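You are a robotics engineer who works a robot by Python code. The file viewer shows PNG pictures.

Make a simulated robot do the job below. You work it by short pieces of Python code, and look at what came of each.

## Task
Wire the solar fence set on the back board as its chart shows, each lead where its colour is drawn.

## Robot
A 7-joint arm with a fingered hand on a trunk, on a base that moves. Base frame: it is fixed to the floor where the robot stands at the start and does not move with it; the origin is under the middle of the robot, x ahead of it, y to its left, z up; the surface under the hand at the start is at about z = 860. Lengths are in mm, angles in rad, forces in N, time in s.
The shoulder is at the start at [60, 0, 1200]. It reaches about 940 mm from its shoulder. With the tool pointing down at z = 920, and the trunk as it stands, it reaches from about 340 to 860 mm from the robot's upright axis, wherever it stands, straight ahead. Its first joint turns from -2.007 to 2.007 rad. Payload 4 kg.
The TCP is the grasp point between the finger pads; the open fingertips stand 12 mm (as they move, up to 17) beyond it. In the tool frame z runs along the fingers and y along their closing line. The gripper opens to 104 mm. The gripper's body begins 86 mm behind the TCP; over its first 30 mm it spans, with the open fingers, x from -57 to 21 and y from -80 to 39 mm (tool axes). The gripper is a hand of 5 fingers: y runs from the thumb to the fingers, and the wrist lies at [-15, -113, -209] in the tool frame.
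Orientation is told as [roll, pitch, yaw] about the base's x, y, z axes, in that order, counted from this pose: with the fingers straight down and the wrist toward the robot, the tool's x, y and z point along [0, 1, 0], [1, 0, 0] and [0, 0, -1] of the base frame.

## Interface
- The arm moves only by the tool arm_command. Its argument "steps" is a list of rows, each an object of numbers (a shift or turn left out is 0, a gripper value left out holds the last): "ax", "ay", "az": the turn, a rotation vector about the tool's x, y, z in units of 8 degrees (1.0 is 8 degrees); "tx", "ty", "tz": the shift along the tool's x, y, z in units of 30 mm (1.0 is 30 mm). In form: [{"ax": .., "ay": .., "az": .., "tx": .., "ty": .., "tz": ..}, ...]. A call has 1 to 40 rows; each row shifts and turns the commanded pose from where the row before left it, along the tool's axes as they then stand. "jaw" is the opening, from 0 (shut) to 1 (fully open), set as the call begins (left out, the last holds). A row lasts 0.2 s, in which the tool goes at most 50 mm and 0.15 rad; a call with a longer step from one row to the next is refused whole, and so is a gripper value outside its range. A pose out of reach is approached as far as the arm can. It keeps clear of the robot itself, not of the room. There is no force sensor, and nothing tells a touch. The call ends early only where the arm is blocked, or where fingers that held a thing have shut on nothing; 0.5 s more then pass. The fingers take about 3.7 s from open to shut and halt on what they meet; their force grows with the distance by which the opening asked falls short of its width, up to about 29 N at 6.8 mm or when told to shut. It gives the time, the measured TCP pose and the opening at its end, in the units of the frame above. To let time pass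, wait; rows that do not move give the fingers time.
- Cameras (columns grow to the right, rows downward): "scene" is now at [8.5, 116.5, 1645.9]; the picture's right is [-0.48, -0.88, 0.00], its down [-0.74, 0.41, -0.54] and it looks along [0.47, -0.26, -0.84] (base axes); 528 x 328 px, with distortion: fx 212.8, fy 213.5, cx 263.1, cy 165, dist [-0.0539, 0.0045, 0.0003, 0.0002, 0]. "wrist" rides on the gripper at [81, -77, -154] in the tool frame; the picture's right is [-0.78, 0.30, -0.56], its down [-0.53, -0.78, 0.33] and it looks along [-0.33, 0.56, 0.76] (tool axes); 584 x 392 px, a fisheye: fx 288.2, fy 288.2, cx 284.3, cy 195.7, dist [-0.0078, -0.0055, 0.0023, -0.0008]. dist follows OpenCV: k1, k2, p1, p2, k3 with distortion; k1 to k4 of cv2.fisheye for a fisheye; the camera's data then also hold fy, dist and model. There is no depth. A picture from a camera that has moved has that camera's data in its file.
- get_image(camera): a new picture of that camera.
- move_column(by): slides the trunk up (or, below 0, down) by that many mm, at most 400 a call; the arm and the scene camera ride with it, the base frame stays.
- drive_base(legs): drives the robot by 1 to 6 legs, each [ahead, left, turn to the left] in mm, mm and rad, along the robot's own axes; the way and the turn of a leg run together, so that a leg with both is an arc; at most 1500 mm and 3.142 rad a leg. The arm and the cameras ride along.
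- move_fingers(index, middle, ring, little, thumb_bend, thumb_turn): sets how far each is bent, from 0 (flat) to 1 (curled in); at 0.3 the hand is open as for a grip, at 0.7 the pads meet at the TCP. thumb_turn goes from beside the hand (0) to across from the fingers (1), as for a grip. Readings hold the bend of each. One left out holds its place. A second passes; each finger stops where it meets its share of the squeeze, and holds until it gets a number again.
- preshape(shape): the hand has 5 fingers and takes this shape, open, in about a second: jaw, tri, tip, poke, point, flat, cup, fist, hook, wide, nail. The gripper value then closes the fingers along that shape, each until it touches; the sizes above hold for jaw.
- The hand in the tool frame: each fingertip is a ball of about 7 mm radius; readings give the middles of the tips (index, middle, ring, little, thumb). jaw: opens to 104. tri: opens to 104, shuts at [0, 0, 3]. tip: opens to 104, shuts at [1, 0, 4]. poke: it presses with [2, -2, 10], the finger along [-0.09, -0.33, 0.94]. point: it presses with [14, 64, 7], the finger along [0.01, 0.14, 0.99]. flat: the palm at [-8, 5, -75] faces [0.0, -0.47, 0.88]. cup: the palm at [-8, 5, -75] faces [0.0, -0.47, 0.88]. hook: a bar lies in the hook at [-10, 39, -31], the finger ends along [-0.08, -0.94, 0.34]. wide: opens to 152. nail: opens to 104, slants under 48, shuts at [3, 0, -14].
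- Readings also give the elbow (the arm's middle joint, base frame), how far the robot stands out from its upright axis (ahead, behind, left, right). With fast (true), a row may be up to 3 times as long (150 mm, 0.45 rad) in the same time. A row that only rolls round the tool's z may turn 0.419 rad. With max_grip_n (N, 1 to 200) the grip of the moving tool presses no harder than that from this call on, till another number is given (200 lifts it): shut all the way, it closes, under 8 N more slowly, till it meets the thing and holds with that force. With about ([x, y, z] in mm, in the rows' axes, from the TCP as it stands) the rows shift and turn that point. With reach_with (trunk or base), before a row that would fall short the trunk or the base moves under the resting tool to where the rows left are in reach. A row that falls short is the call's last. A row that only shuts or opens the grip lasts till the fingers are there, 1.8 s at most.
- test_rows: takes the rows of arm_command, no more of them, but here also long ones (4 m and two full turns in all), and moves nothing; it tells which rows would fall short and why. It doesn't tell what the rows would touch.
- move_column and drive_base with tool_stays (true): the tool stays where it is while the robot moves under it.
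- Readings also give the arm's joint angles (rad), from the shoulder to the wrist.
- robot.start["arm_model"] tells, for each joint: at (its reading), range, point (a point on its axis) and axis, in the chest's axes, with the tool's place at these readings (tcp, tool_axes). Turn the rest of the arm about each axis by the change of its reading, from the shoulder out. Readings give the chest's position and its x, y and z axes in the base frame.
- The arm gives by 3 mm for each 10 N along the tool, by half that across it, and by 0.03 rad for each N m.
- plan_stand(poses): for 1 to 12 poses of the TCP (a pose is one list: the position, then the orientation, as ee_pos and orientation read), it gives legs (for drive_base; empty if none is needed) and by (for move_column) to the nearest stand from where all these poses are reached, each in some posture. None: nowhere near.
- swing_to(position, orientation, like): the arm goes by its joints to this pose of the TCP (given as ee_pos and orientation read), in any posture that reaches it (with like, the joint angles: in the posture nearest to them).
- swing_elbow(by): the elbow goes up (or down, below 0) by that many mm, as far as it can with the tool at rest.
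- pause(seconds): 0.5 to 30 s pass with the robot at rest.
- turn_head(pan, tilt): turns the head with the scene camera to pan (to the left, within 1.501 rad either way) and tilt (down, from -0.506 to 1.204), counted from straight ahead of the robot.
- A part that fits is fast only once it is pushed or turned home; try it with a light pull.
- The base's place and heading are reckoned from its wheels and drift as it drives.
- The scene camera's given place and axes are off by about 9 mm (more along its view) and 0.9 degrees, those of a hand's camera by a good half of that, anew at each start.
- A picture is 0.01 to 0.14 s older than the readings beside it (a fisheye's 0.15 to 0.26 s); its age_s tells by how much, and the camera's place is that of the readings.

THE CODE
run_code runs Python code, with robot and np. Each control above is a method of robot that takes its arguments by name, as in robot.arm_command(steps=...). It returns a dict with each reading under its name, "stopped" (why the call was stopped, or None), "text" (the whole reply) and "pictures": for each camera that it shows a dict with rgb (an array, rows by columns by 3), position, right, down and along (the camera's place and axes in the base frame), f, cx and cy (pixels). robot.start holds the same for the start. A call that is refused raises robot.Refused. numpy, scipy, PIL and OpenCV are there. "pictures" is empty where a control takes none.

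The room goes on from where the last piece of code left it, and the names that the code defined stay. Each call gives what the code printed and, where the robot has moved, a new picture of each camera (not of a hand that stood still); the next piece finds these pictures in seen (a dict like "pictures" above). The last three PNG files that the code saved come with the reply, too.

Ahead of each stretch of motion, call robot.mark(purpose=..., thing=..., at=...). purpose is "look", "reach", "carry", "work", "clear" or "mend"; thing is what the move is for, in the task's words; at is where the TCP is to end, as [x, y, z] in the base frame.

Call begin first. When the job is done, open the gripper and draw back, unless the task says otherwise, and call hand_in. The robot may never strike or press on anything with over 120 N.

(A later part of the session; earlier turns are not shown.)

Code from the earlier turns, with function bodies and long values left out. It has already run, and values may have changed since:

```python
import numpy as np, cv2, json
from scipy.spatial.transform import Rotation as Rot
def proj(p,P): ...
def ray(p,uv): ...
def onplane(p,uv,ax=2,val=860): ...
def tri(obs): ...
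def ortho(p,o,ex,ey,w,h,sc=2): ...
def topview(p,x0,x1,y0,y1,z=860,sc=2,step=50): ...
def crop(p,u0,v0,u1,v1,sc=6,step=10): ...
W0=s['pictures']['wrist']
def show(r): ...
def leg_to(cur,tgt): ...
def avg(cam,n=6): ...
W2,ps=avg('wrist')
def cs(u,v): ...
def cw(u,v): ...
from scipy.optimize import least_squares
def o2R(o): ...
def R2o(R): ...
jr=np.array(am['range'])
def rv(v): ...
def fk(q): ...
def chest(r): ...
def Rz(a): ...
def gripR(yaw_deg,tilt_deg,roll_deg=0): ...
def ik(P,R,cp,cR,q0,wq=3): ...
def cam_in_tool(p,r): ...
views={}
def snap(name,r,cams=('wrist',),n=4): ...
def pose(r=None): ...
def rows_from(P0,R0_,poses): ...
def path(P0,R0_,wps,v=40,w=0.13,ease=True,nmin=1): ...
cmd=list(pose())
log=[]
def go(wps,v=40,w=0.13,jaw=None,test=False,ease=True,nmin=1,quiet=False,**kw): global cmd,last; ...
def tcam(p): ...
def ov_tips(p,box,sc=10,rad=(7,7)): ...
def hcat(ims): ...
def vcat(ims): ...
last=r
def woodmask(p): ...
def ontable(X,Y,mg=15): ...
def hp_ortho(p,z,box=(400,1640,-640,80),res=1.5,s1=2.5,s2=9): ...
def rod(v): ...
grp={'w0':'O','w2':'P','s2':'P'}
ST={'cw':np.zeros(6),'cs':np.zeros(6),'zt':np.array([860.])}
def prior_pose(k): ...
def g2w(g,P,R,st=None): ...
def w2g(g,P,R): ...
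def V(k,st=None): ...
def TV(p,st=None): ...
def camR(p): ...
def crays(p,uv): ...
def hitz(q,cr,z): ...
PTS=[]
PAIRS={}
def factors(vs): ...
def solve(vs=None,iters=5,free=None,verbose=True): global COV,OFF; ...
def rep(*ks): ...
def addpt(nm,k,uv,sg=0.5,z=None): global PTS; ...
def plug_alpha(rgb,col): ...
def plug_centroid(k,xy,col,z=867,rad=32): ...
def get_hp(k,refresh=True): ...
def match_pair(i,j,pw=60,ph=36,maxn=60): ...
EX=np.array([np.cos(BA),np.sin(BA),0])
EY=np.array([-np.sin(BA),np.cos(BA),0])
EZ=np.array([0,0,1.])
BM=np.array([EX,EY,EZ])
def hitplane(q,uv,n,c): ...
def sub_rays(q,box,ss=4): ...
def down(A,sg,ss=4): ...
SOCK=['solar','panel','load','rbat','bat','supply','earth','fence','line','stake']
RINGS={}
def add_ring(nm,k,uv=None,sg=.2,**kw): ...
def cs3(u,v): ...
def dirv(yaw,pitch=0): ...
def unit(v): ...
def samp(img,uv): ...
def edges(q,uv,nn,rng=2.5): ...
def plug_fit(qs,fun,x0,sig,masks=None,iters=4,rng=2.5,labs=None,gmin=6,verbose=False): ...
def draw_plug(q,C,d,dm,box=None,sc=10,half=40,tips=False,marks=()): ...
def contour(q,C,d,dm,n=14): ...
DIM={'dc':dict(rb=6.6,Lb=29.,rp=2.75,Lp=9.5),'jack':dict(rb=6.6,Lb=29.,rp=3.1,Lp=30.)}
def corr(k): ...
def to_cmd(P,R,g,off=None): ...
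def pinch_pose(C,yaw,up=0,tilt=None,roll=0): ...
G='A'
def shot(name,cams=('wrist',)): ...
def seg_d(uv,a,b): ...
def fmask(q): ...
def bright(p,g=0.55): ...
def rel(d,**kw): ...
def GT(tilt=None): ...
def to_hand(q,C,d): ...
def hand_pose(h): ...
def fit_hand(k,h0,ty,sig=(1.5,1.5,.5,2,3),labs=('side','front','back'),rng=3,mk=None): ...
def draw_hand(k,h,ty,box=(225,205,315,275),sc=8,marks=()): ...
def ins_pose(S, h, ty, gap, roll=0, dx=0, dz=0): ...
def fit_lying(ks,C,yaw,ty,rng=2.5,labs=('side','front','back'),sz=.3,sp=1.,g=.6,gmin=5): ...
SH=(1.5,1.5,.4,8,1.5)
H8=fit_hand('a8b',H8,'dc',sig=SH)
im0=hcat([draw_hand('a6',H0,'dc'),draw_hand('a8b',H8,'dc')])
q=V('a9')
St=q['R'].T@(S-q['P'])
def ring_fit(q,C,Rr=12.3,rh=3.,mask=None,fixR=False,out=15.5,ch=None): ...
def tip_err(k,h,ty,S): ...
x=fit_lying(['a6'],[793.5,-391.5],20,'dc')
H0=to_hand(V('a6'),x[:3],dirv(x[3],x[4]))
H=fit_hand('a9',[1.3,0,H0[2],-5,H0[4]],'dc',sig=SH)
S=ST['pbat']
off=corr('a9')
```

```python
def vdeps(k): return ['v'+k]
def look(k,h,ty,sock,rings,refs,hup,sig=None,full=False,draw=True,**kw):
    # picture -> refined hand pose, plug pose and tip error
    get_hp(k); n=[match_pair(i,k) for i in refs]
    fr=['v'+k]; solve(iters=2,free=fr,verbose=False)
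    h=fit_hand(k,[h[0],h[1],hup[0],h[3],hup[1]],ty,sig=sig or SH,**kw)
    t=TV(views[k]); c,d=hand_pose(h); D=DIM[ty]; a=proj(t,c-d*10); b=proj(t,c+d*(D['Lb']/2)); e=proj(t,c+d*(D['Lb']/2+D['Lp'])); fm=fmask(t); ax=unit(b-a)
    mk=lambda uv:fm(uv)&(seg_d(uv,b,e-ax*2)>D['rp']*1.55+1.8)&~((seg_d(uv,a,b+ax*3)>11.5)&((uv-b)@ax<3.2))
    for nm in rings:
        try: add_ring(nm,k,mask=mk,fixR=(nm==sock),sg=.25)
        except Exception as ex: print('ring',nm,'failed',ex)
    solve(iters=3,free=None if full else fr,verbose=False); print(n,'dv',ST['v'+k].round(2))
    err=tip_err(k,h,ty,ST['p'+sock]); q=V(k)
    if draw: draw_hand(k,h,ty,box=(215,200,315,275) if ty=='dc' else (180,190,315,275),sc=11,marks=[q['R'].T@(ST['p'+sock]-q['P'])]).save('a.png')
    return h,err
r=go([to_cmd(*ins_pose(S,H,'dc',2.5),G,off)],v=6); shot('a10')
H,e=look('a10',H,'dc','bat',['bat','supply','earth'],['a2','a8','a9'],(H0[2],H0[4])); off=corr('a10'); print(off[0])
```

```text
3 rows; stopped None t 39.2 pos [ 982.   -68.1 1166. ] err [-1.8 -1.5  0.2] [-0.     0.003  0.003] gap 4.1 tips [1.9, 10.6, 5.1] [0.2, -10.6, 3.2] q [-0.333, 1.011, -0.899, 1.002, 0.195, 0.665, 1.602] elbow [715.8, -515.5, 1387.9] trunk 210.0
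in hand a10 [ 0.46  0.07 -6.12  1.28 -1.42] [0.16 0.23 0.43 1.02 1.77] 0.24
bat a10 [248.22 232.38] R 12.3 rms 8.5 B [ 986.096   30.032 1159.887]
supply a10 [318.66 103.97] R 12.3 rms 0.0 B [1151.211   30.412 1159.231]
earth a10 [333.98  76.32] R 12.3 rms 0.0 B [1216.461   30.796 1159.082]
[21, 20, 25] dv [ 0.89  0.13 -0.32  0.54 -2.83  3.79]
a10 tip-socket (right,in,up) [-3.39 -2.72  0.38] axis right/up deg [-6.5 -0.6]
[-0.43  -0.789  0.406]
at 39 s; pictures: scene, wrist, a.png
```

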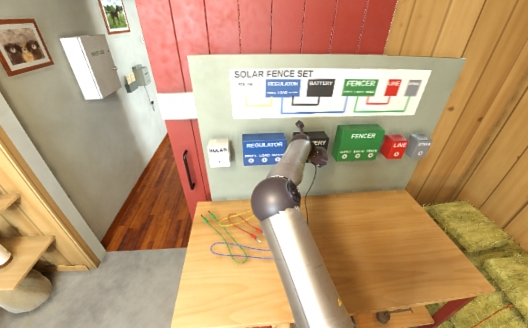

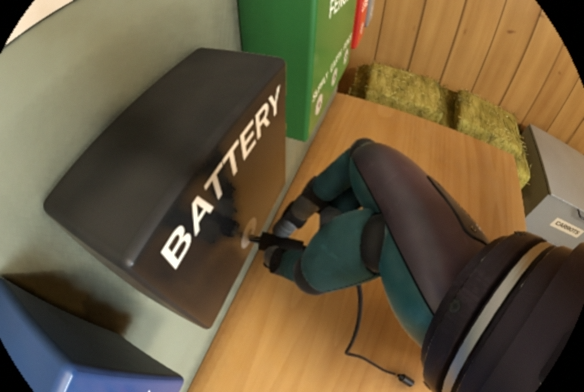

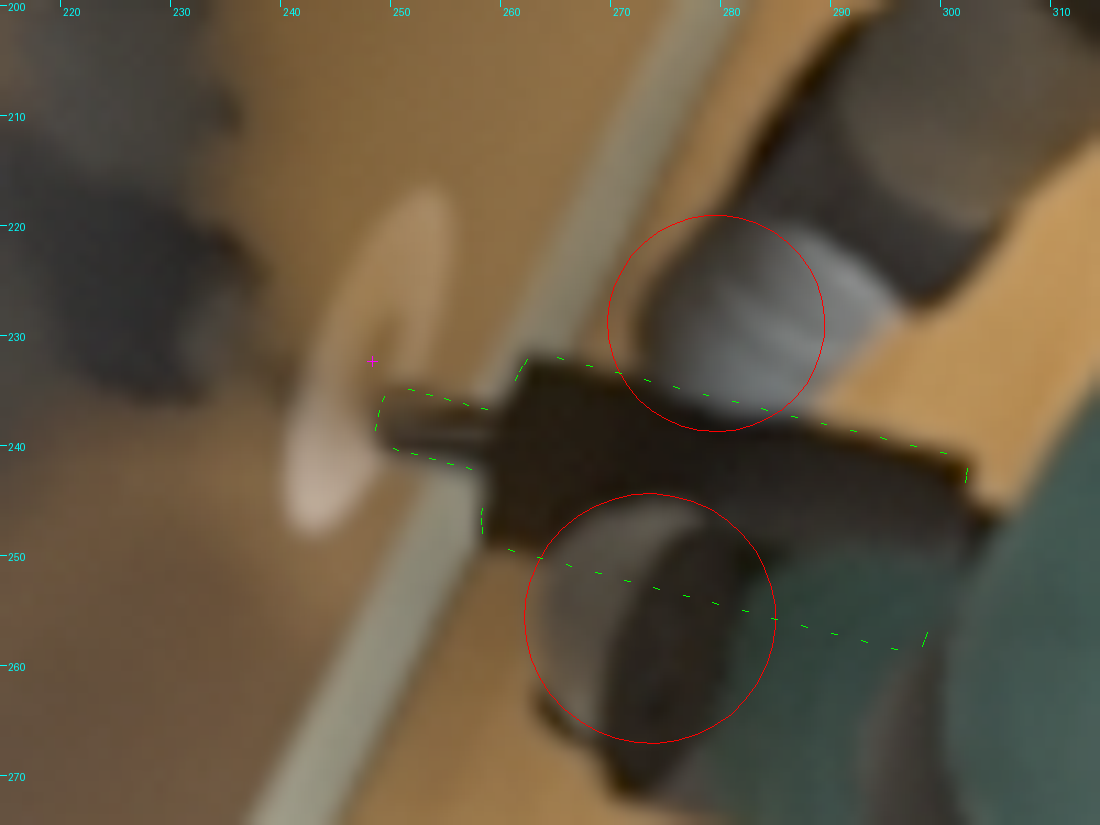

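```python
def look(k,h,ty,sock,rings,refs,hup,sig=None,full=False,draw=True,**kw):
    get_hp(k); n=[match_pair(i,k) for i in refs]
    fr=['v'+k]; solve(iters=2,free=fr,verbose=False)
    for _ in range(2): h=fit_hand(k,[h[0],h[1],hup[0],h[3],hup[1]],ty,sig=sig or SH,**kw)
    t=TV(views[k]); c,d=hand_pose(h); D=DIM[ty]; a=proj(t,c-d*10); b=proj(t,c+d*(D['Lb']/2)); e=proj(t,c+d*(D['Lb']/2+D['Lp'])); fm=fmask(t); ax=unit(b-a)
    mk=lambda uv:fm(uv)&~((seg_d(uv,b,e+ax*3)<D['rp']*1.55+1.5)&((uv-e)@ax<1.5))&~((seg_d(uv,a,b+ax*3)<11.5)&((uv-b)@ax<2.5))
    for nm in rings:
        try: add_ring(nm,k,mask=mk,fixR=(nm==sock),sg=.25)
        except Exception as ex: print('ring',nm,'failed',ex)
    solve(iters=3,free=None if full else fr,verbose=False); print(n,'dv',ST['v'+k].round(2))
    err=tip_err(k,h,ty,ST['p'+sock]); q=V(k)
    if draw: draw_hand(k,h,ty,box=(215,200,315,275) if ty=='dc' else (180,190,315,275),sc=11,marks=[q['R'].T@(ST['p'+sock]-q['P'])]).save('a.png')
    return h,err
H,e=look('a10',H,'dc','bat',['bat','supply','earth'],['a2','a8','a9'],(H0[2],H0[4]),draw=False); off=corr('a10'); print(off[0])
def now(h,ty,hup):
    p,_=avg('wrist',3); views['tmp']=dict(p,r={k:v for k,v in last.items() if k!='pictures'}); grp['tmp']=G; print(p['position'])
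    return fit_hand('tmp',[h[0],h[1],hup[0],h[3],hup[1]],ty,sig=SH)
now(H,'dc',(H0[2],H0[4]))
```

```text
in hand a10 [ 0.45  0.08 -6.1   1.34 -1.34] [0.16 0.23 0.44 1.   1.72] 0.23
in hand a10 [ 0.45  0.08 -6.1   1.35 -1.34] [0.16 0.23 0.44 1.   1.72] 0.23
bat a10 [248.2  232.58] R 12.3 rms 9.1 B [ 986.119   30.032 1159.599]
supply a10 [318.61 103.88] R 12.17 rms 6.7 B [1151.115   30.412 1159.463]
earth a10 [334.04  76.22] R 12.23 rms 7.6 B [1216.964   30.796 1159.01 ]
[21, 20, 25] dv [ 0.98  0.17 -0.36  0.39 -2.85  3.81]
a10 tip-socket (right,in,up) [-3.34 -2.68  0.39] axis right/up deg [-6.6 -0.5]
[-0.342 -0.747  0.365]
[ 906.2  -92.3 1339.8]
in hand tmp [ 0.64 -0.02 -6.08  0.99 -1.35] [0.16 0.24 0.45 1.01 1.73] 0.25
at 40 s; pictures: none, as the robot has not moved
```

```python
H=np.array([.55,0.03,-6.1,1.1,-1.2]); S=ST['pbat']
r=go([to_cmd(*ins_pose(S,H,'dc',2.0),G,off)],v=5,w=.06); shot('a11')
H,e=look('a11',H,'dc','bat',['bat','supply','earth'],['a2','a8','a9'],(H0[2],H0[4])); off=corr('a11'); print(off[0])
```

```text
4 rows; stopped None t 40.8 pos [ 984.3  -67.  1166.9] err [-0.2 -0.7  1.7] [-0.001  0.006  0.001] gap 4.9 tips [1.9, 10.6, 5.1] [1.1, -10.5, 2.8] q [-0.351, 1.061, -0.962, 0.939, 0.19, 0.768, 1.735] elbow [709.0, -510.1, 1367.7] trunk 210.0
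in hand a11 [ 0.88 -0.29 -6.07 -1.47 -1.15] [0.16 0.24 0.46 0.96 1.62] 0.24
in hand a11 [ 0.89 -0.3  -6.09 -1.5  -1.18] [0.16 0.24 0.45 0.97 1.64] 0.23
bat a11 [247.11 236.39] R 12.3 rms 9.0 B [ 986.472   30.032 1162.072]
supply a11 [303.35 102.14] R 12.19 rms 7.8 B [1150.939   30.412 1160.153]
earth a11 [315.81  73.22] R 11.91 rms 8.8 B [1217.403   30.796 1159.137]
[20, 7, 11] dv [-0.61  0.39 -0.49 -0.02 -3.03 15.22]
a11 tip-socket (right,in,up) [ 1.35 -1.46  0.74] axis right/up deg [ 2.1 -0.1]
[-0.124 -0.538  1.12 ]
at 41 s; pictures: scene, wrist, a.png
```

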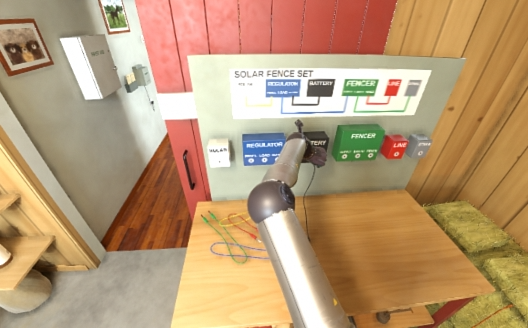

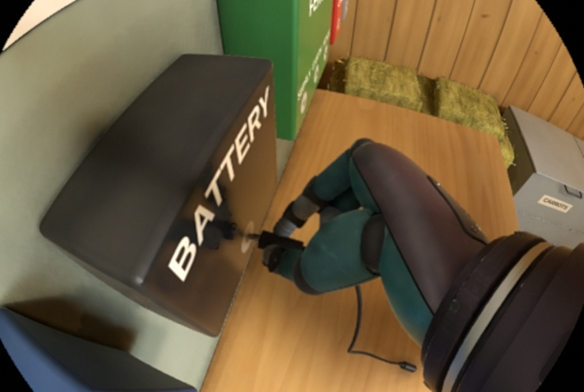

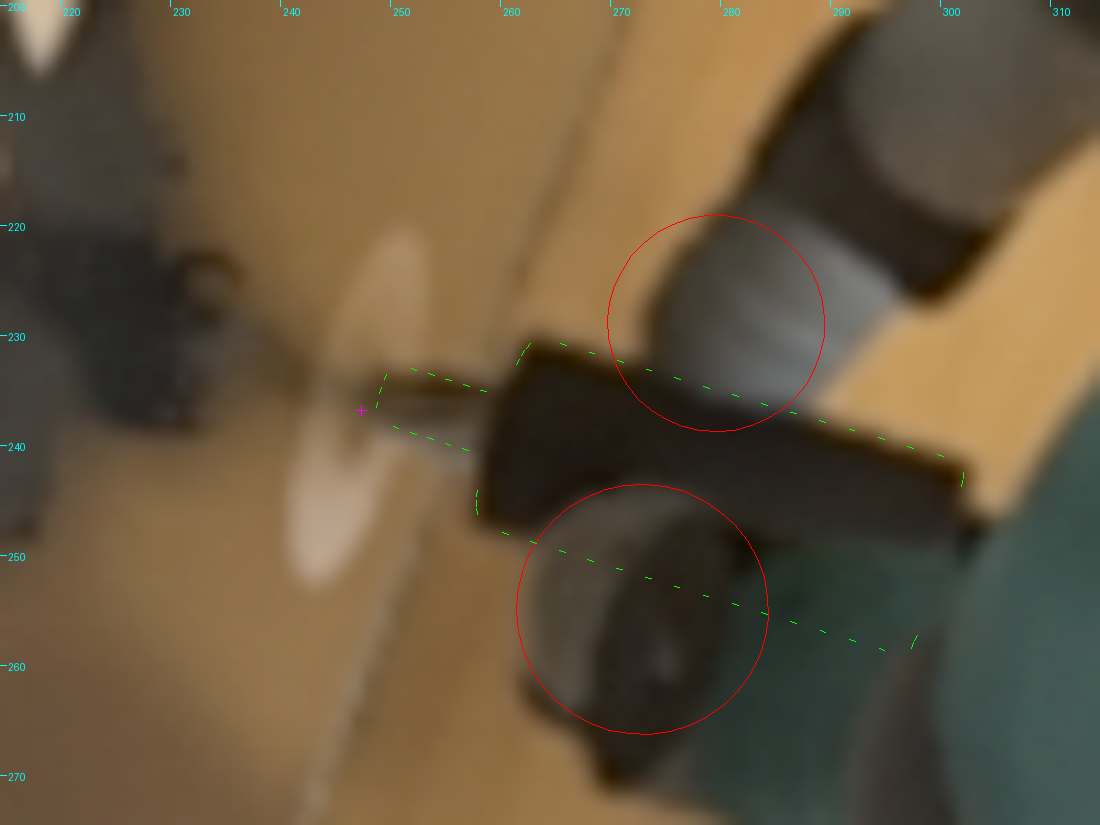

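```python
def drop(k):
    PTS[:]=[t for t in PTS if t[1]!=k]
    for ij in list(PAIRS):
        if k in ij: del PAIRS[ij]
    for a in list(RINGS):
        if a[1]==k: del RINGS[a]
    ST.pop('v'+k,None)
drop('a11'); shot('a11')
H,e=look('a11',H,'dc','bat',['bat','supply','earth'],['a2','a8','a9'],(H0[2],H0[4])); off=corr('a11'); print(off[0])
```

```text
in hand a11 [ 0.9  -0.3  -6.08 -1.43 -1.16] [0.16 0.24 0.45 0.97 1.63] 0.25
in hand a11 [ 0.89 -0.3  -6.08 -1.43 -1.17] [0.16 0.24 0.45 0.98 1.63] 0.24
bat a11 [247.1  236.41] R 12.3 rms 9.0 B [ 986.833   30.032 1161.333]
supply a11 [303.35 102.13] R 12.23 rms 7.9 B [1152.121   30.412 1159.259]
earth a11 [315.81  73.24] R 11.84 rms 8.7 B [1218.956   30.796 1158.158]
[20, 7, 12] dv [-0.48  0.38 -0.63  0.07 -3.06 14.97]
a11 tip-socket (right,in,up) [ 1.45 -1.46  0.62] axis right/up deg [ 2. -0.]
[-0.002 -0.546  0.981]
at 41 s; pictures: a.png
```

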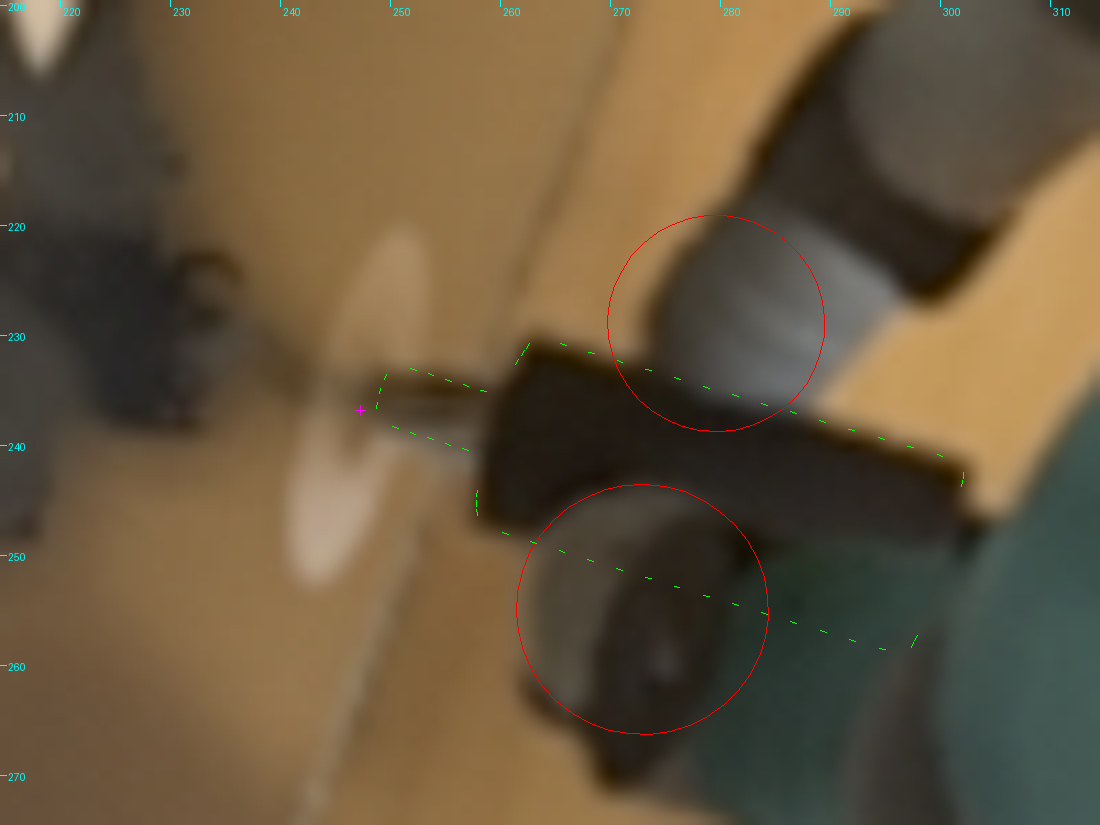

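```python
def go(wps,v=40,w=0.13,jaw=None,test=False,ease=True,nmin=1,quiet=False,hold=1,**kw):
    global last,cmd
    ps=path(cmd[0],cmd[1],wps,v,w,ease,nmin); ps=ps+[ps[-1]]*hold; rows=rows_from(cmd[0],cmd[1],ps)
    if test:
        t=robot.test_rows(steps=rows[:40]); print(len(rows),t['text'].split('fingertips at')[0]); return t
    if jaw is not None: kw['jaw']=jaw
    for i in range(0,len(rows),40):
        r=robot.arm_command(steps=rows[i:i+40],**kw); last=r
        if r['stopped']: break
    P,R=pose(r); cmd=[ps[-1][0],ps[-1][1]]
    e=P-cmd[0]; er=Rot.from_matrix(R@cmd[1].T).as_rotvec()
    log.append((cmd[0].copy(),cmd[1].copy(),{k:v for k,v in r.items() if k!='pictures'}))
    if not quiet: print(len(rows),'rows; stopped',r['stopped'],'t',r['t'],'pos',P,'errB',(BM@e).round(1),er.round(3),'gap',r['finger_gap'],'tips',r['fingertips'][0],r['fingertips'][4],'q',r['joint angles'],'elbow',r['elbow'],'chest',r['chest position'])
    if r['stopped'] or np.linalg.norm(e)>15: print(r['text']); cmd=[P,R]
    return r
def relB(ds,**kw): return go([(cmd[0]+w2g(G,np.zeros(3),BM.T)[1]@np.array(d,float),cmd[1]) for d in ds],**kw)
drop('a11')
robot.mark(purpose="work",thing="black plug into the BATTERY socket",at=(cmd[0]+EY*12).tolist())
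r=relB([[-1.1,0.6,-.4],[-1.1,5.5,-.4]],v=2.5,hold=2); shot('a12')
H,e=look('a12',H,'dc','bat',['bat','supply','earth'],['a2','a8','a9'],(H0[2],H0[4])); off=corr('a12'); print(off[0])
```

```text
7 rows; stopped stopped in row 6: the held thing left the tool; the commanded pose is now the measured one t 42.2 pos [ 983.8  -63.  1166.5] errB [ 0.2 -2.3  1.7] [-0.001  0.006  0.001] gap 0.1 tips [1.3, 5.1, 3.9] [0.3, -6.3, 3.0] q [-0.337, 1.075, -0.958, 0.906, 0.194, 0.785, 1.74] elbow [710.7, -503.2, 1364.6] chest [788.1, -858.9, 1198.8]
t: 42.2
ee_pos: [983.8, -63.0, 1166.5]
orientation: [0.63, 0.005, -0.098]
finger_gap: 0.1
shape: tip
bend: [0.7, 0.93, 0.95, 0.96, 0.7, 1.0]
fingertips: [[1.3, 5.1, 3.9], [-9.2, -4.7, -47.2], [-24.5, -6.9, -56.1], [-35.9, -7.6, -62.0], [0.3, -6.3, 3.0]]
joint angles: [-0.337, 1.075, -0.958, 0.906, 0.194, 0.785, 1.74]
elbow: [710.7, -503.2, 1364.6]
joints allow a turn about the tool's z of: [0.698, -3.142]
trunk travel left (down, up): [-778.0, 212.0]
robot x, y, heading: [790.2, -860.7, 1.499]
stands out: [824.0, 276.0, 276.0, 276.0]
chest position: [788.1, -858.9, 1198.8]
chest axes: [[0.0711, 0.9975, -0.0023], [-0.9975, 0.0711, -0.0008], [-0.0006, 0.0023, 1.0]]
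head pan, tilt: [-0.101, 0.599]
stopped in row 6: the held thing left the tool; the commanded pose is now the measured one
in hand a12 [ 3.23  4.37 -6.31  4.03 -0.66] [0.25 0.44 0.4  2.3  1.49] 0.67
in hand a12 [ 4.01  4.68 -6.24  5.53 -0.46] [0.18 0.59 0.4  3.21 1.48] 0.25
bat a12 [252.75 237.53] R 12.3 rms 4.1 B [ 985.494   30.032 1161.336]
supply a12 [304.93 101.46] R 12.07 rms 7.3 B [1150.09    30.412 1160.157]
earth a12 [316.29  72.54] R 11.72 rms 8.0 B [1216.052   30.796 1159.281]
[21, 22, 21] dv [-0.04 -0.45  0.11 -0.59 -0.68 -0.56]
a12 tip-socket (right,in,up) [-6.87  6.01  0.72] axis right/up deg [-4.   0.7]
[-0.013  0.489 -0.395]
at 42 s; pictures: scene, wrist, a.png
```

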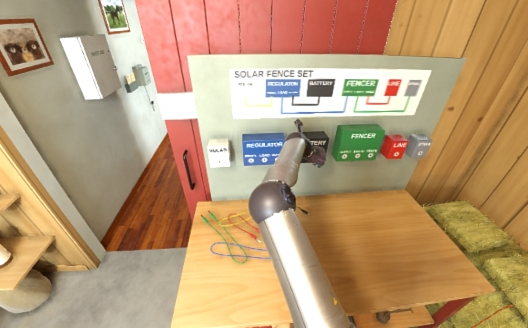

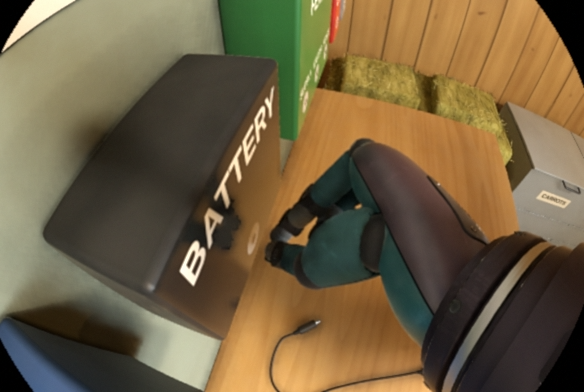

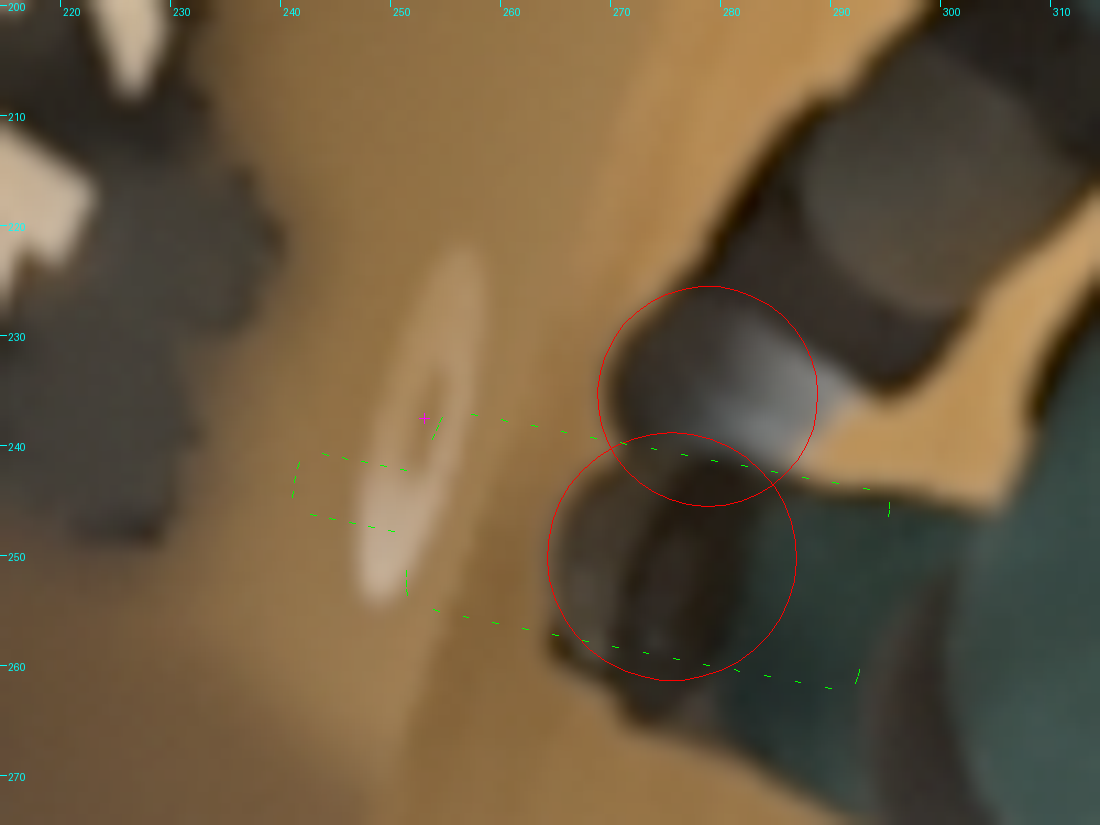

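```python
def stretch(p,box,lo=None,hi=None):
    q=dict(p); a=p['rgb'][box[1]:box[3],box[0]:box[2]].astype(float); lo=np.percentile(a,1) if lo is None else lo; hi=np.percentile(a,97) if hi is None else hi
    q['rgb']=np.clip((p['rgb']-lo)/(hi-lo)*255,0,255).astype(np.uint8); return q
ims=[]
for k,h in(('a10',[0.45,0.08,-6.1,1.35,-1.34]),('a11',[0.89,-0.3,-6.08,-1.43,-1.17])):
    if k=='a11': ST['va11']=np.array([-0.48,0.38,-0.63,0.07,-3.06,14.97])
    q=V(k); c,d=hand_pose(np.array(h)); C=q['P']+q['R']@c; dd=q['R']@d; S=ST['pbat']
    Cm=C+2*((S-C)@EY)*EY; dm=dd-2*(dd@EY)*EY; box=(200,205,275,260)
    ims.append(draw_plug(stretch(q,box),Cm,dm,DIM['dc'],box=box,sc=11,marks=[S]))
hcat(ims).save('a.png')
shot('a12',('scene',))
hcat([topview(V('a12'),800,1150,-350,0,z=866,sc=2.2),topview(V('a12s'),800,1150,-350,0,z=866,sc=2.2)]).save('b.png')
hcat([crop(bright(W0,.8),232,290,292,345,10),crop(bright(views['a1'],.8),230,290,290,345,10),crop(bright(W2,.8),280,145,340,205,9)]).save('c.png')
```

```text
at 42 s; pictures: a.png, b.png, c.png
```

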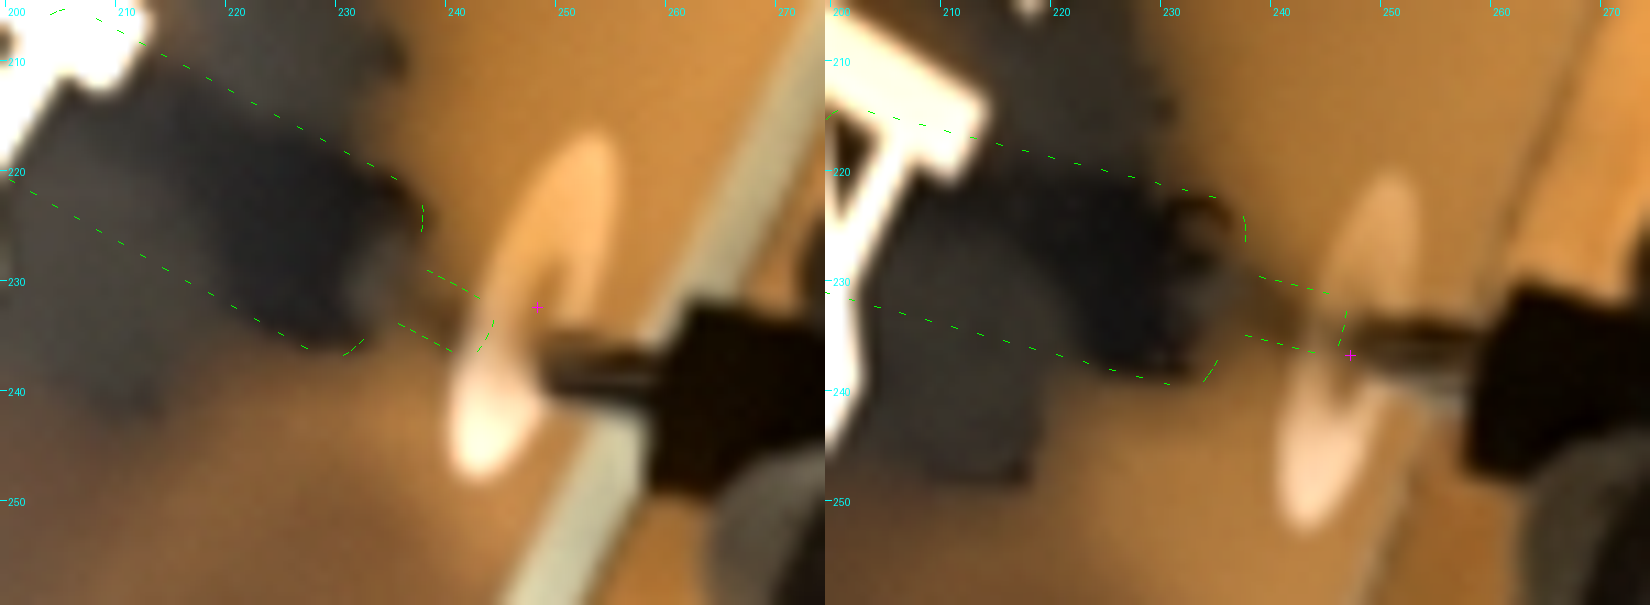

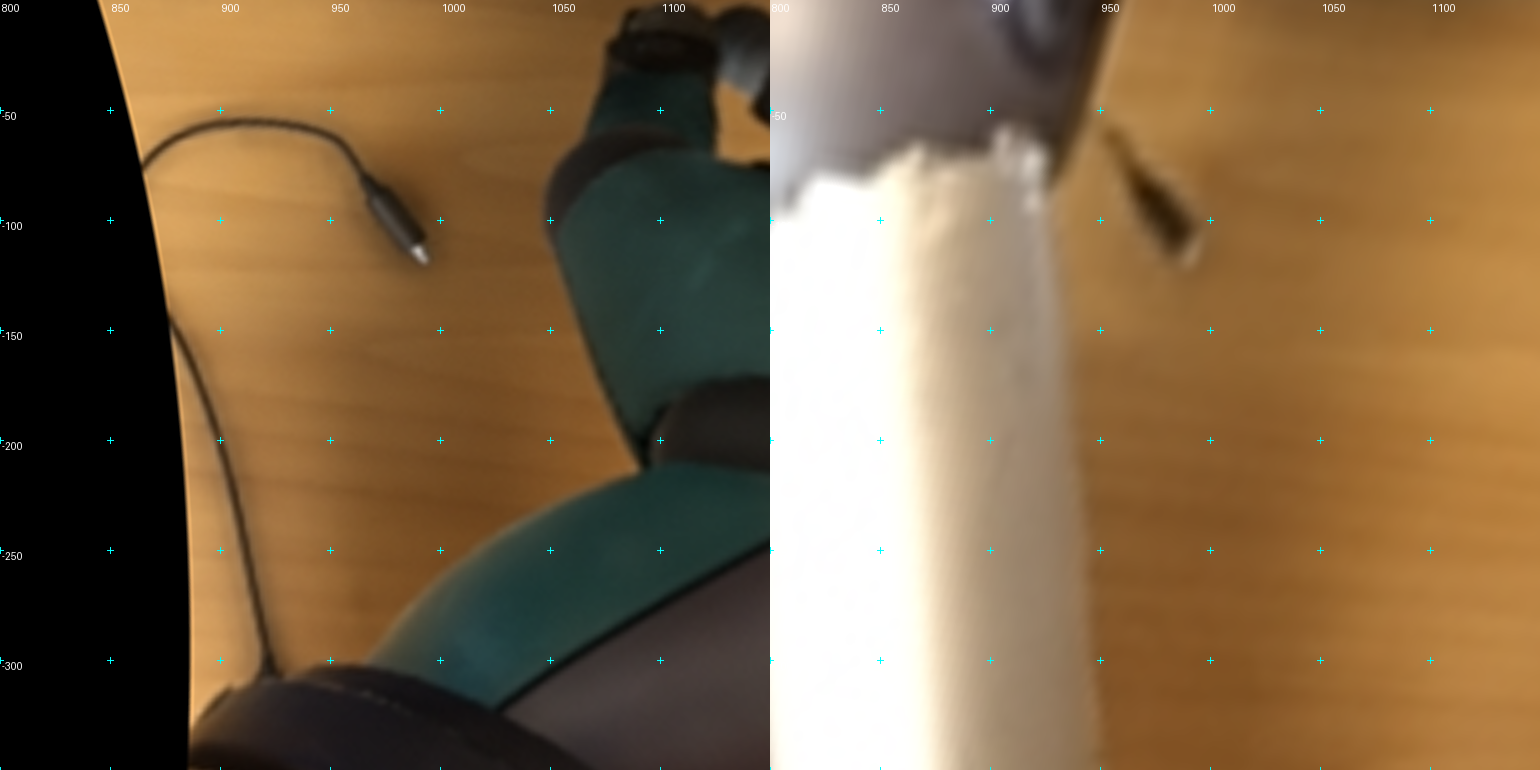

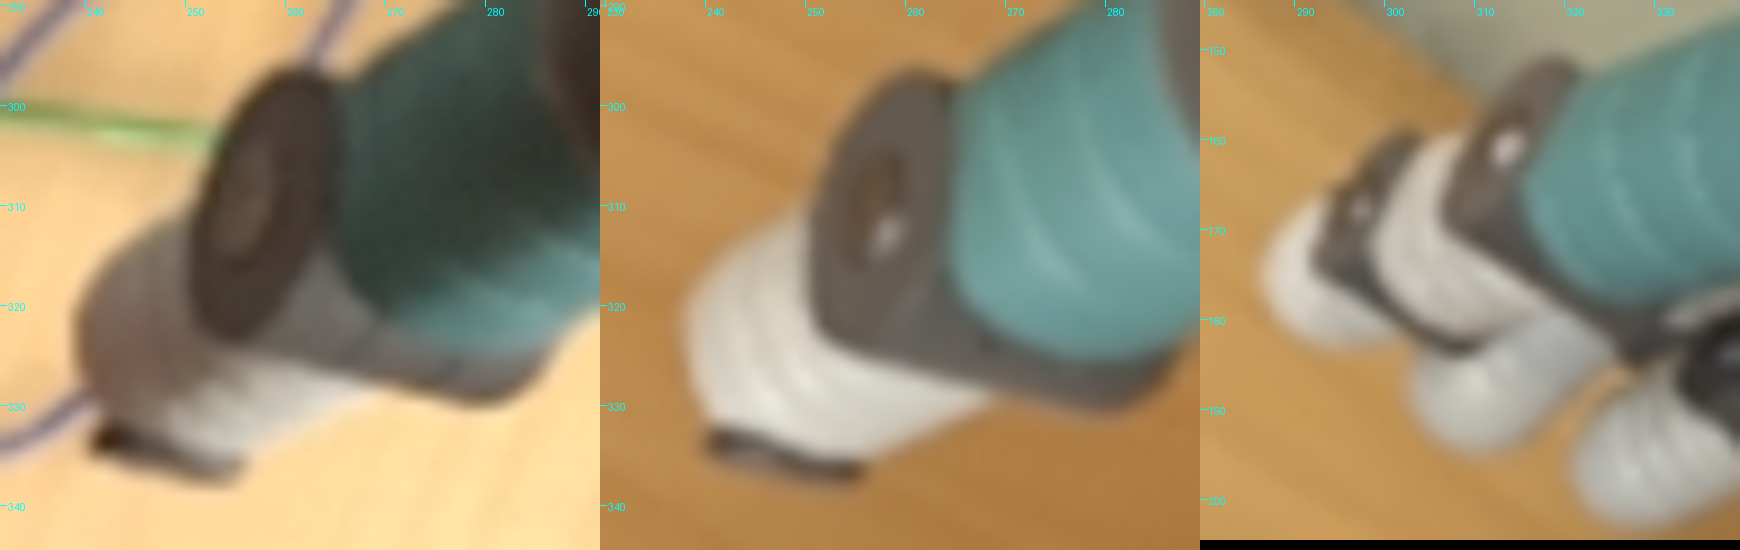

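```python
def ik_all(P,R,base,zc=1199,n=24,seed=0,head=1.5):
    rng=np.random.default_rng(seed); cp_=np.array([base[0],base[1],zc]); cR_=Rz(head); Pc=cR_.T@(np.array(P)-cp_);Rc=cR_.T@R; sols=[]
    mid=jr.mean(1); hw=(jr[:,1]-jr[:,0])/2
    def f(q):
        p,Rr,pts,_=fk(q); return np.r_[p-Pc,300*cv2.Rodrigues(Rr@Rc.T)[0].ravel(),1.5*((q-mid)/hw)**5]
    for i in range(n):
        q0=np.array([0,1,0,1.2,0,0,0])+rng.uniform(-1,1,7)*[.8,.6,1,.6,2.5,1.8,2.8]
        so=least_squares(f,q0,bounds=(jr[:,0],jr[:,1]),max_nfev=60); q=so.x; e=np.linalg.norm(so.fun[:6])
        if e<1 and not any(np.abs(q-a).max()<.3 for a in sols): sols.append(q)
    return [(q.round(2),round(float((hw-np.abs(q-mid)).min()),2),(cp_+cR_@fk(q)[2][3]).round()) for q in sols]
for base,zc in [((790,-860),1199),((790,-860),1100),((900,-868),1199),((900,-868),1100)]:
    print(base,zc)
    for a in ik_all([925,-325,860],gripR(280,30),base,zc,n=12): print('  ',a)
go([([975,-200,1160],gripR(95,35)),([940,-320,1040],gripR(185,30)),([925,-325,920],gripR(280,30)),([925,-325,860],gripR(280,30))],test=True);
```

```text
(790, -860) 1199
   (array([ 0.39,  1.56,  0.39,  0.57, -0.03,  1.76, -1.86]), 0.25, array([ 950., -488., 1204.]))
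   (array([ 0.14,  1.57, -0.51,  0.57, -2.33, -1.85,  1.04]), 0.15, array([ 866., -459., 1199.]))
(790, -860) 1100
   (array([ 0.43,  1.34,  0.43,  0.73, -0.02,  1.82, -1.8 ]), 0.19, array([ 957., -502., 1180.]))
   (array([ 0.13,  1.34, -0.42,  0.73, -2.45, -1.91,  1.06]), 0.09, array([ 862., -468., 1180.]))
(900, -868) 1199
   (array([ 0.27,  1.49,  0.43,  0.75,  0.03,  1.59, -1.72]), 0.41, array([1020., -480., 1228.]))
   (array([-0.06,  1.49, -0.46,  0.75, -2.27, -1.74,  1.12]), 0.27, array([ 907., -461., 1227.]))
(900, -868) 1100
   (array([ 0.31,  1.29,  0.49,  0.88,  0.04,  1.66, -1.65]), 0.34, array([1030., -498., 1199.]))
   (array([-0.06,  1.27, -0.39,  0.88, -2.38, -1.8 ,  1.17]), 0.21, array([ 909., -475., 1205.]))
33 every row is in reach
at 42 s; pictures: scene, wrist
```

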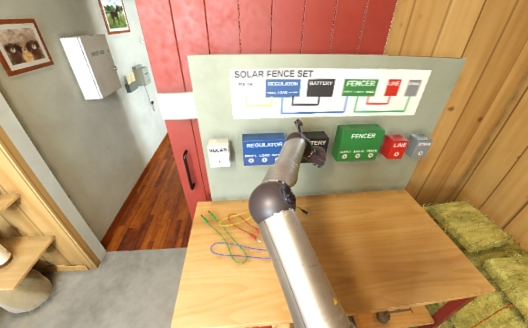

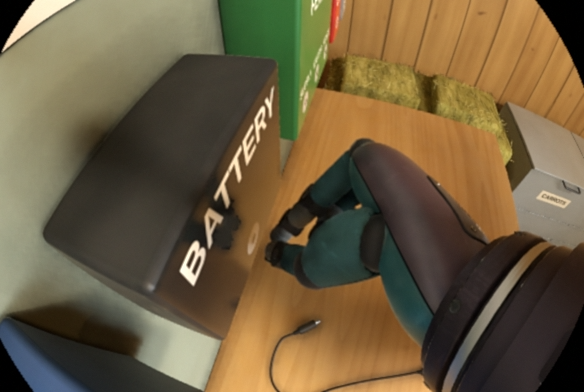

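```python
robot.mark(purpose="mend",thing="black lead's plug",at=[925,-325,865])
r=go([([972,-200,1160],gripR(92,35)),([930,-325,1040],gripR(190,30))],v=38,w=.13)
r=robot.preshape(shape='nail'); last=r; print(r['text']); shot('b0',('wrist','scene'))
ov_tips(bright(TV(views['b0']),.8),(220,140,350,350),5).save('a.png')
hcat([topview(V('b0'),780,1080,-400,-20,z=866,sc=2.4),topview(V('b0s'),780,1080,-400,-20,z=866,sc=2.4)]).save('b.png')
```

```text
20 rows; stopped None t 47.5 pos [ 929.9 -324.3 1038.8] errB [-0.2  0.7 -1.2] [0.001 0.004 0.001] gap 0.1 tips [1.7, 3.7, 4.1] [0.1, -8.5, 2.3] q [1.335, 1.223, 1.283, 1.665, -0.527, 0.682, -0.267] elbow [1117.2, -747.9, 1319.8] chest [789.2, -859.9, 1199.0]
t: 48.4
ee_pos: [929.7, -324.2, 1038.8]
orientation: [0.527, -0.002, 1.746]
finger_gap: 94.2
shape: nail
bend: [0.32, 0.93, 0.95, 0.97, 0.34, 0.98]
fingertips: [[0.7, 55.2, 3.9], [-9.5, -4.7, -46.9], [-24.9, -6.3, -57.0], [-36.3, -8.6, -61.8], [0.3, -57.4, 2.1]]
joint angles: [1.335, 1.223, 1.283, 1.665, -0.527, 0.682, -0.267]
elbow: [1117.4, -748.3, 1319.9]
trunk travel left (down, up): [-778.0, 212.0]
robot x, y, heading: [790.2, -860.7, 1.499]
stands out: [608.0, 276.0, 276.0, 395.0]
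chest position: [789.2, -859.9, 1199.0]
chest axes: [[0.0711, 0.9975, -0.0012], [-0.9975, 0.0711, 0.0008], [0.0009, 0.0011, 1.0]]
head pan, tilt: [-0.101, 0.599]
at 49 s; pictures: scene, wrist, a.png, b.png
```

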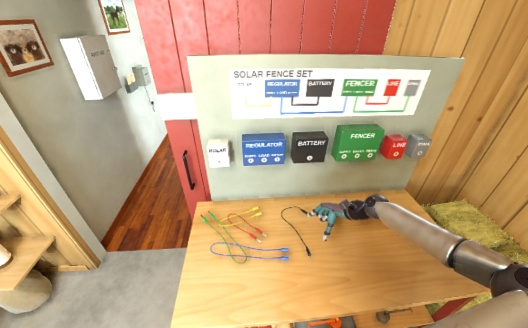

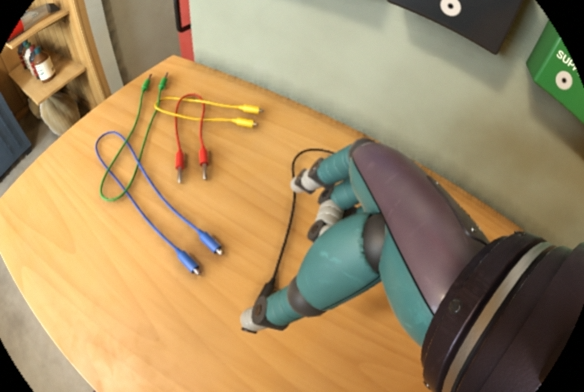

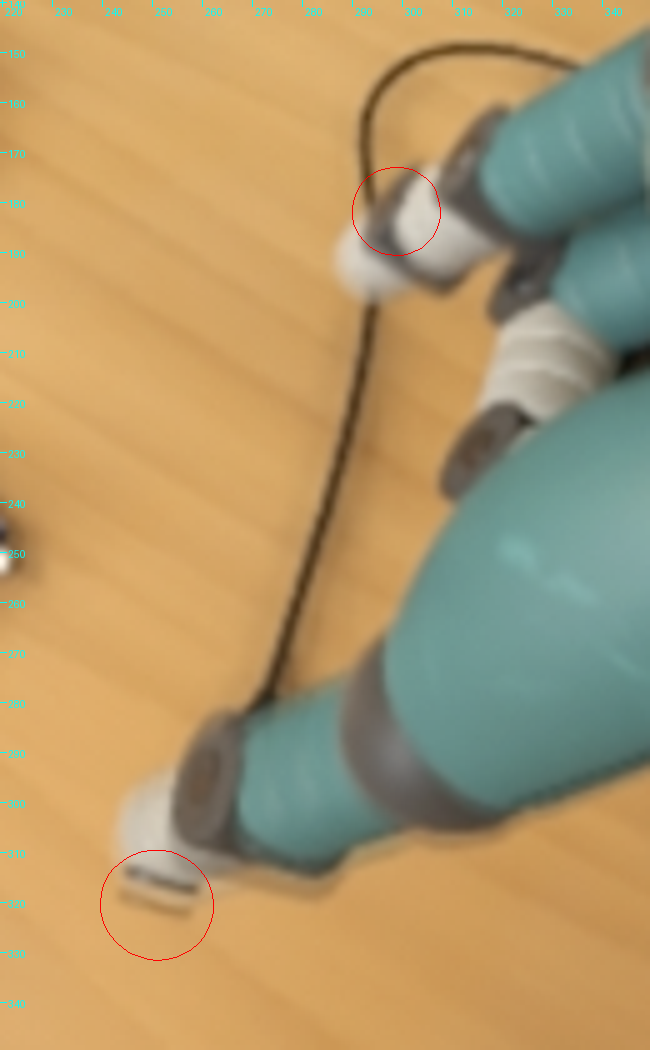

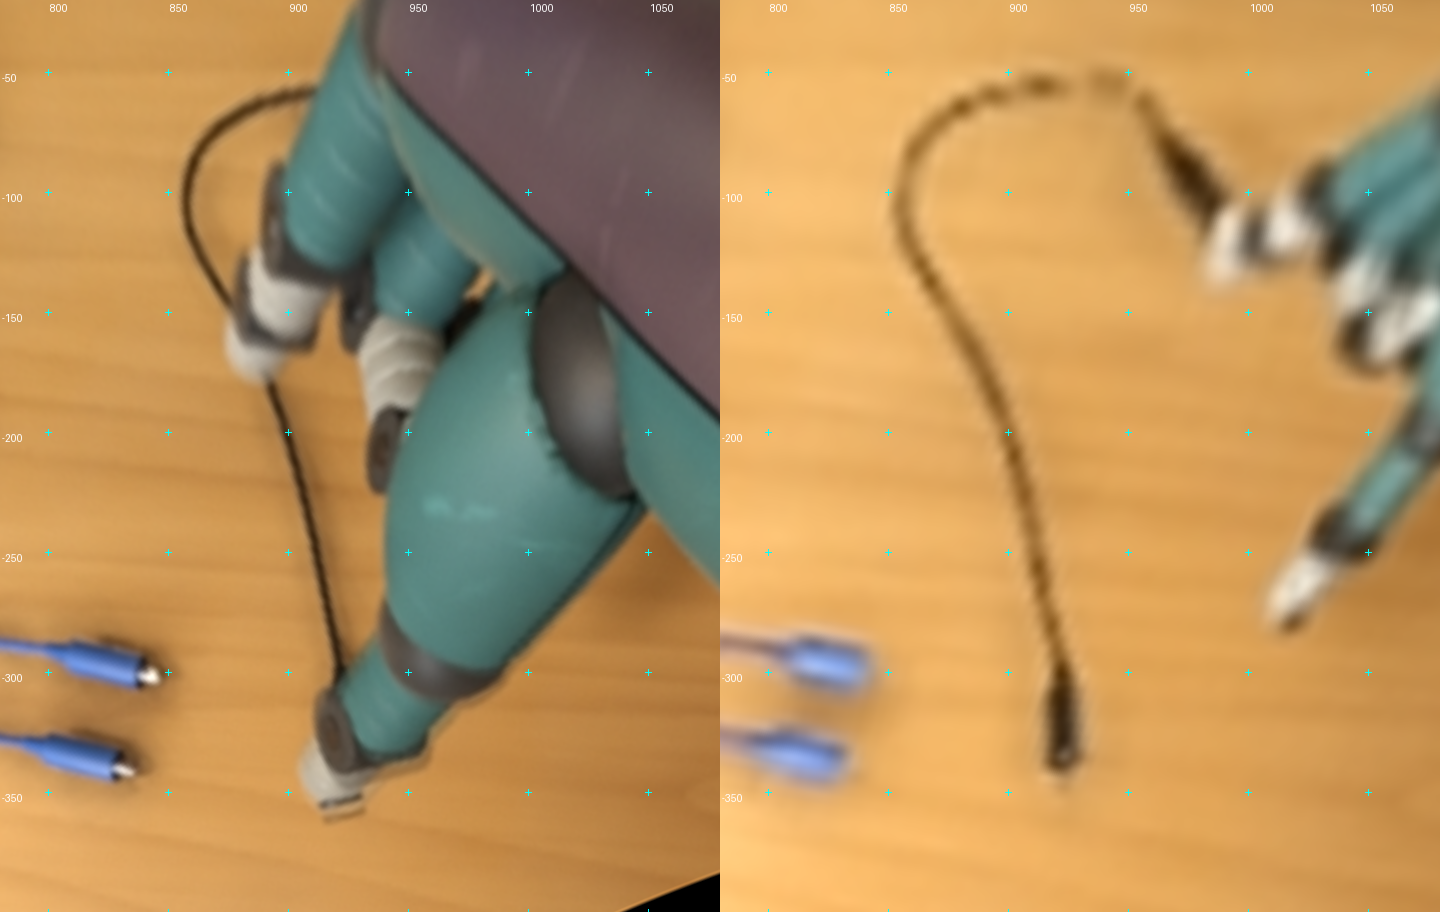

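```python
shot('b0',('wrist','scene'))
R=gripR(270,28); P=np.array([923,-326,866+32])-R@np.array([3,0,-12])
r=go([(P+[0,0,35],gripR(255,28)),(P,R)],v=30,w=.13,jaw=0.24,hold=2); print(r['text']); shot('b1',('wrist','scene'))
hcat([ov_tips(bright(TV(views['b1']),.7),(250,180,350,310),8),crop(bright(views['b1'],.7),250,180,350,310,8)]).save('a.png')
crop(views['b1s'],285,215,365,275,14).save('b.png')
```

```text
15 rows; stopped None t 51.7 pos [ 922.8 -326.9  885.5] errB [-0.4  2.1 -0.5] [ 0.002  0.005 -0.   ] gap 24.7 tips [1.7, 20.3, -13.3] [1.5, -19.8, -14.9] q [0.702, 1.655, 1.216, 0.785, -0.719, 1.717, -1.466] elbow [1036.7, -553.5, 1170.8] chest [788.6, -858.5, 1199.8]
t: 51.7
ee_pos: [922.8, -326.9, 885.5]
orientation: [0.487, -0.005, -3.142]
finger_gap: 24.7
shape: nail
bend: [0.71, 0.93, 0.95, 0.96, 0.5, 1.0]
fingertips: [[1.7, 20.3, -13.3], [-8.9, -4.2, -48.2], [-25.0, -7.6, -54.5], [-35.8, -8.1, -62.2], [1.5, -19.8, -14.9]]
joint angles: [0.702, 1.655, 1.216, 0.785, -0.719, 1.717, -1.466]
elbow: [1036.7, -553.5, 1170.8]
joints allow a turn about the tool's z of: [4.014, -0.349]
trunk travel left (down, up): [-778.0, 212.0]
robot x, y, heading: [790.2, -860.7, 1.499]
stands out: [717.0, 276.0, 276.0, 300.0]
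chest position: [788.6, -858.5, 1199.8]
chest axes: [[0.0712, 0.9975, -0.0021], [-0.9975, 0.0712, 0.0004], [0.0005, 0.002, 1.0]]
head pan, tilt: [-0.101, 0.599]
at 52 s; pictures: scene, wrist, a.png, b.png
```

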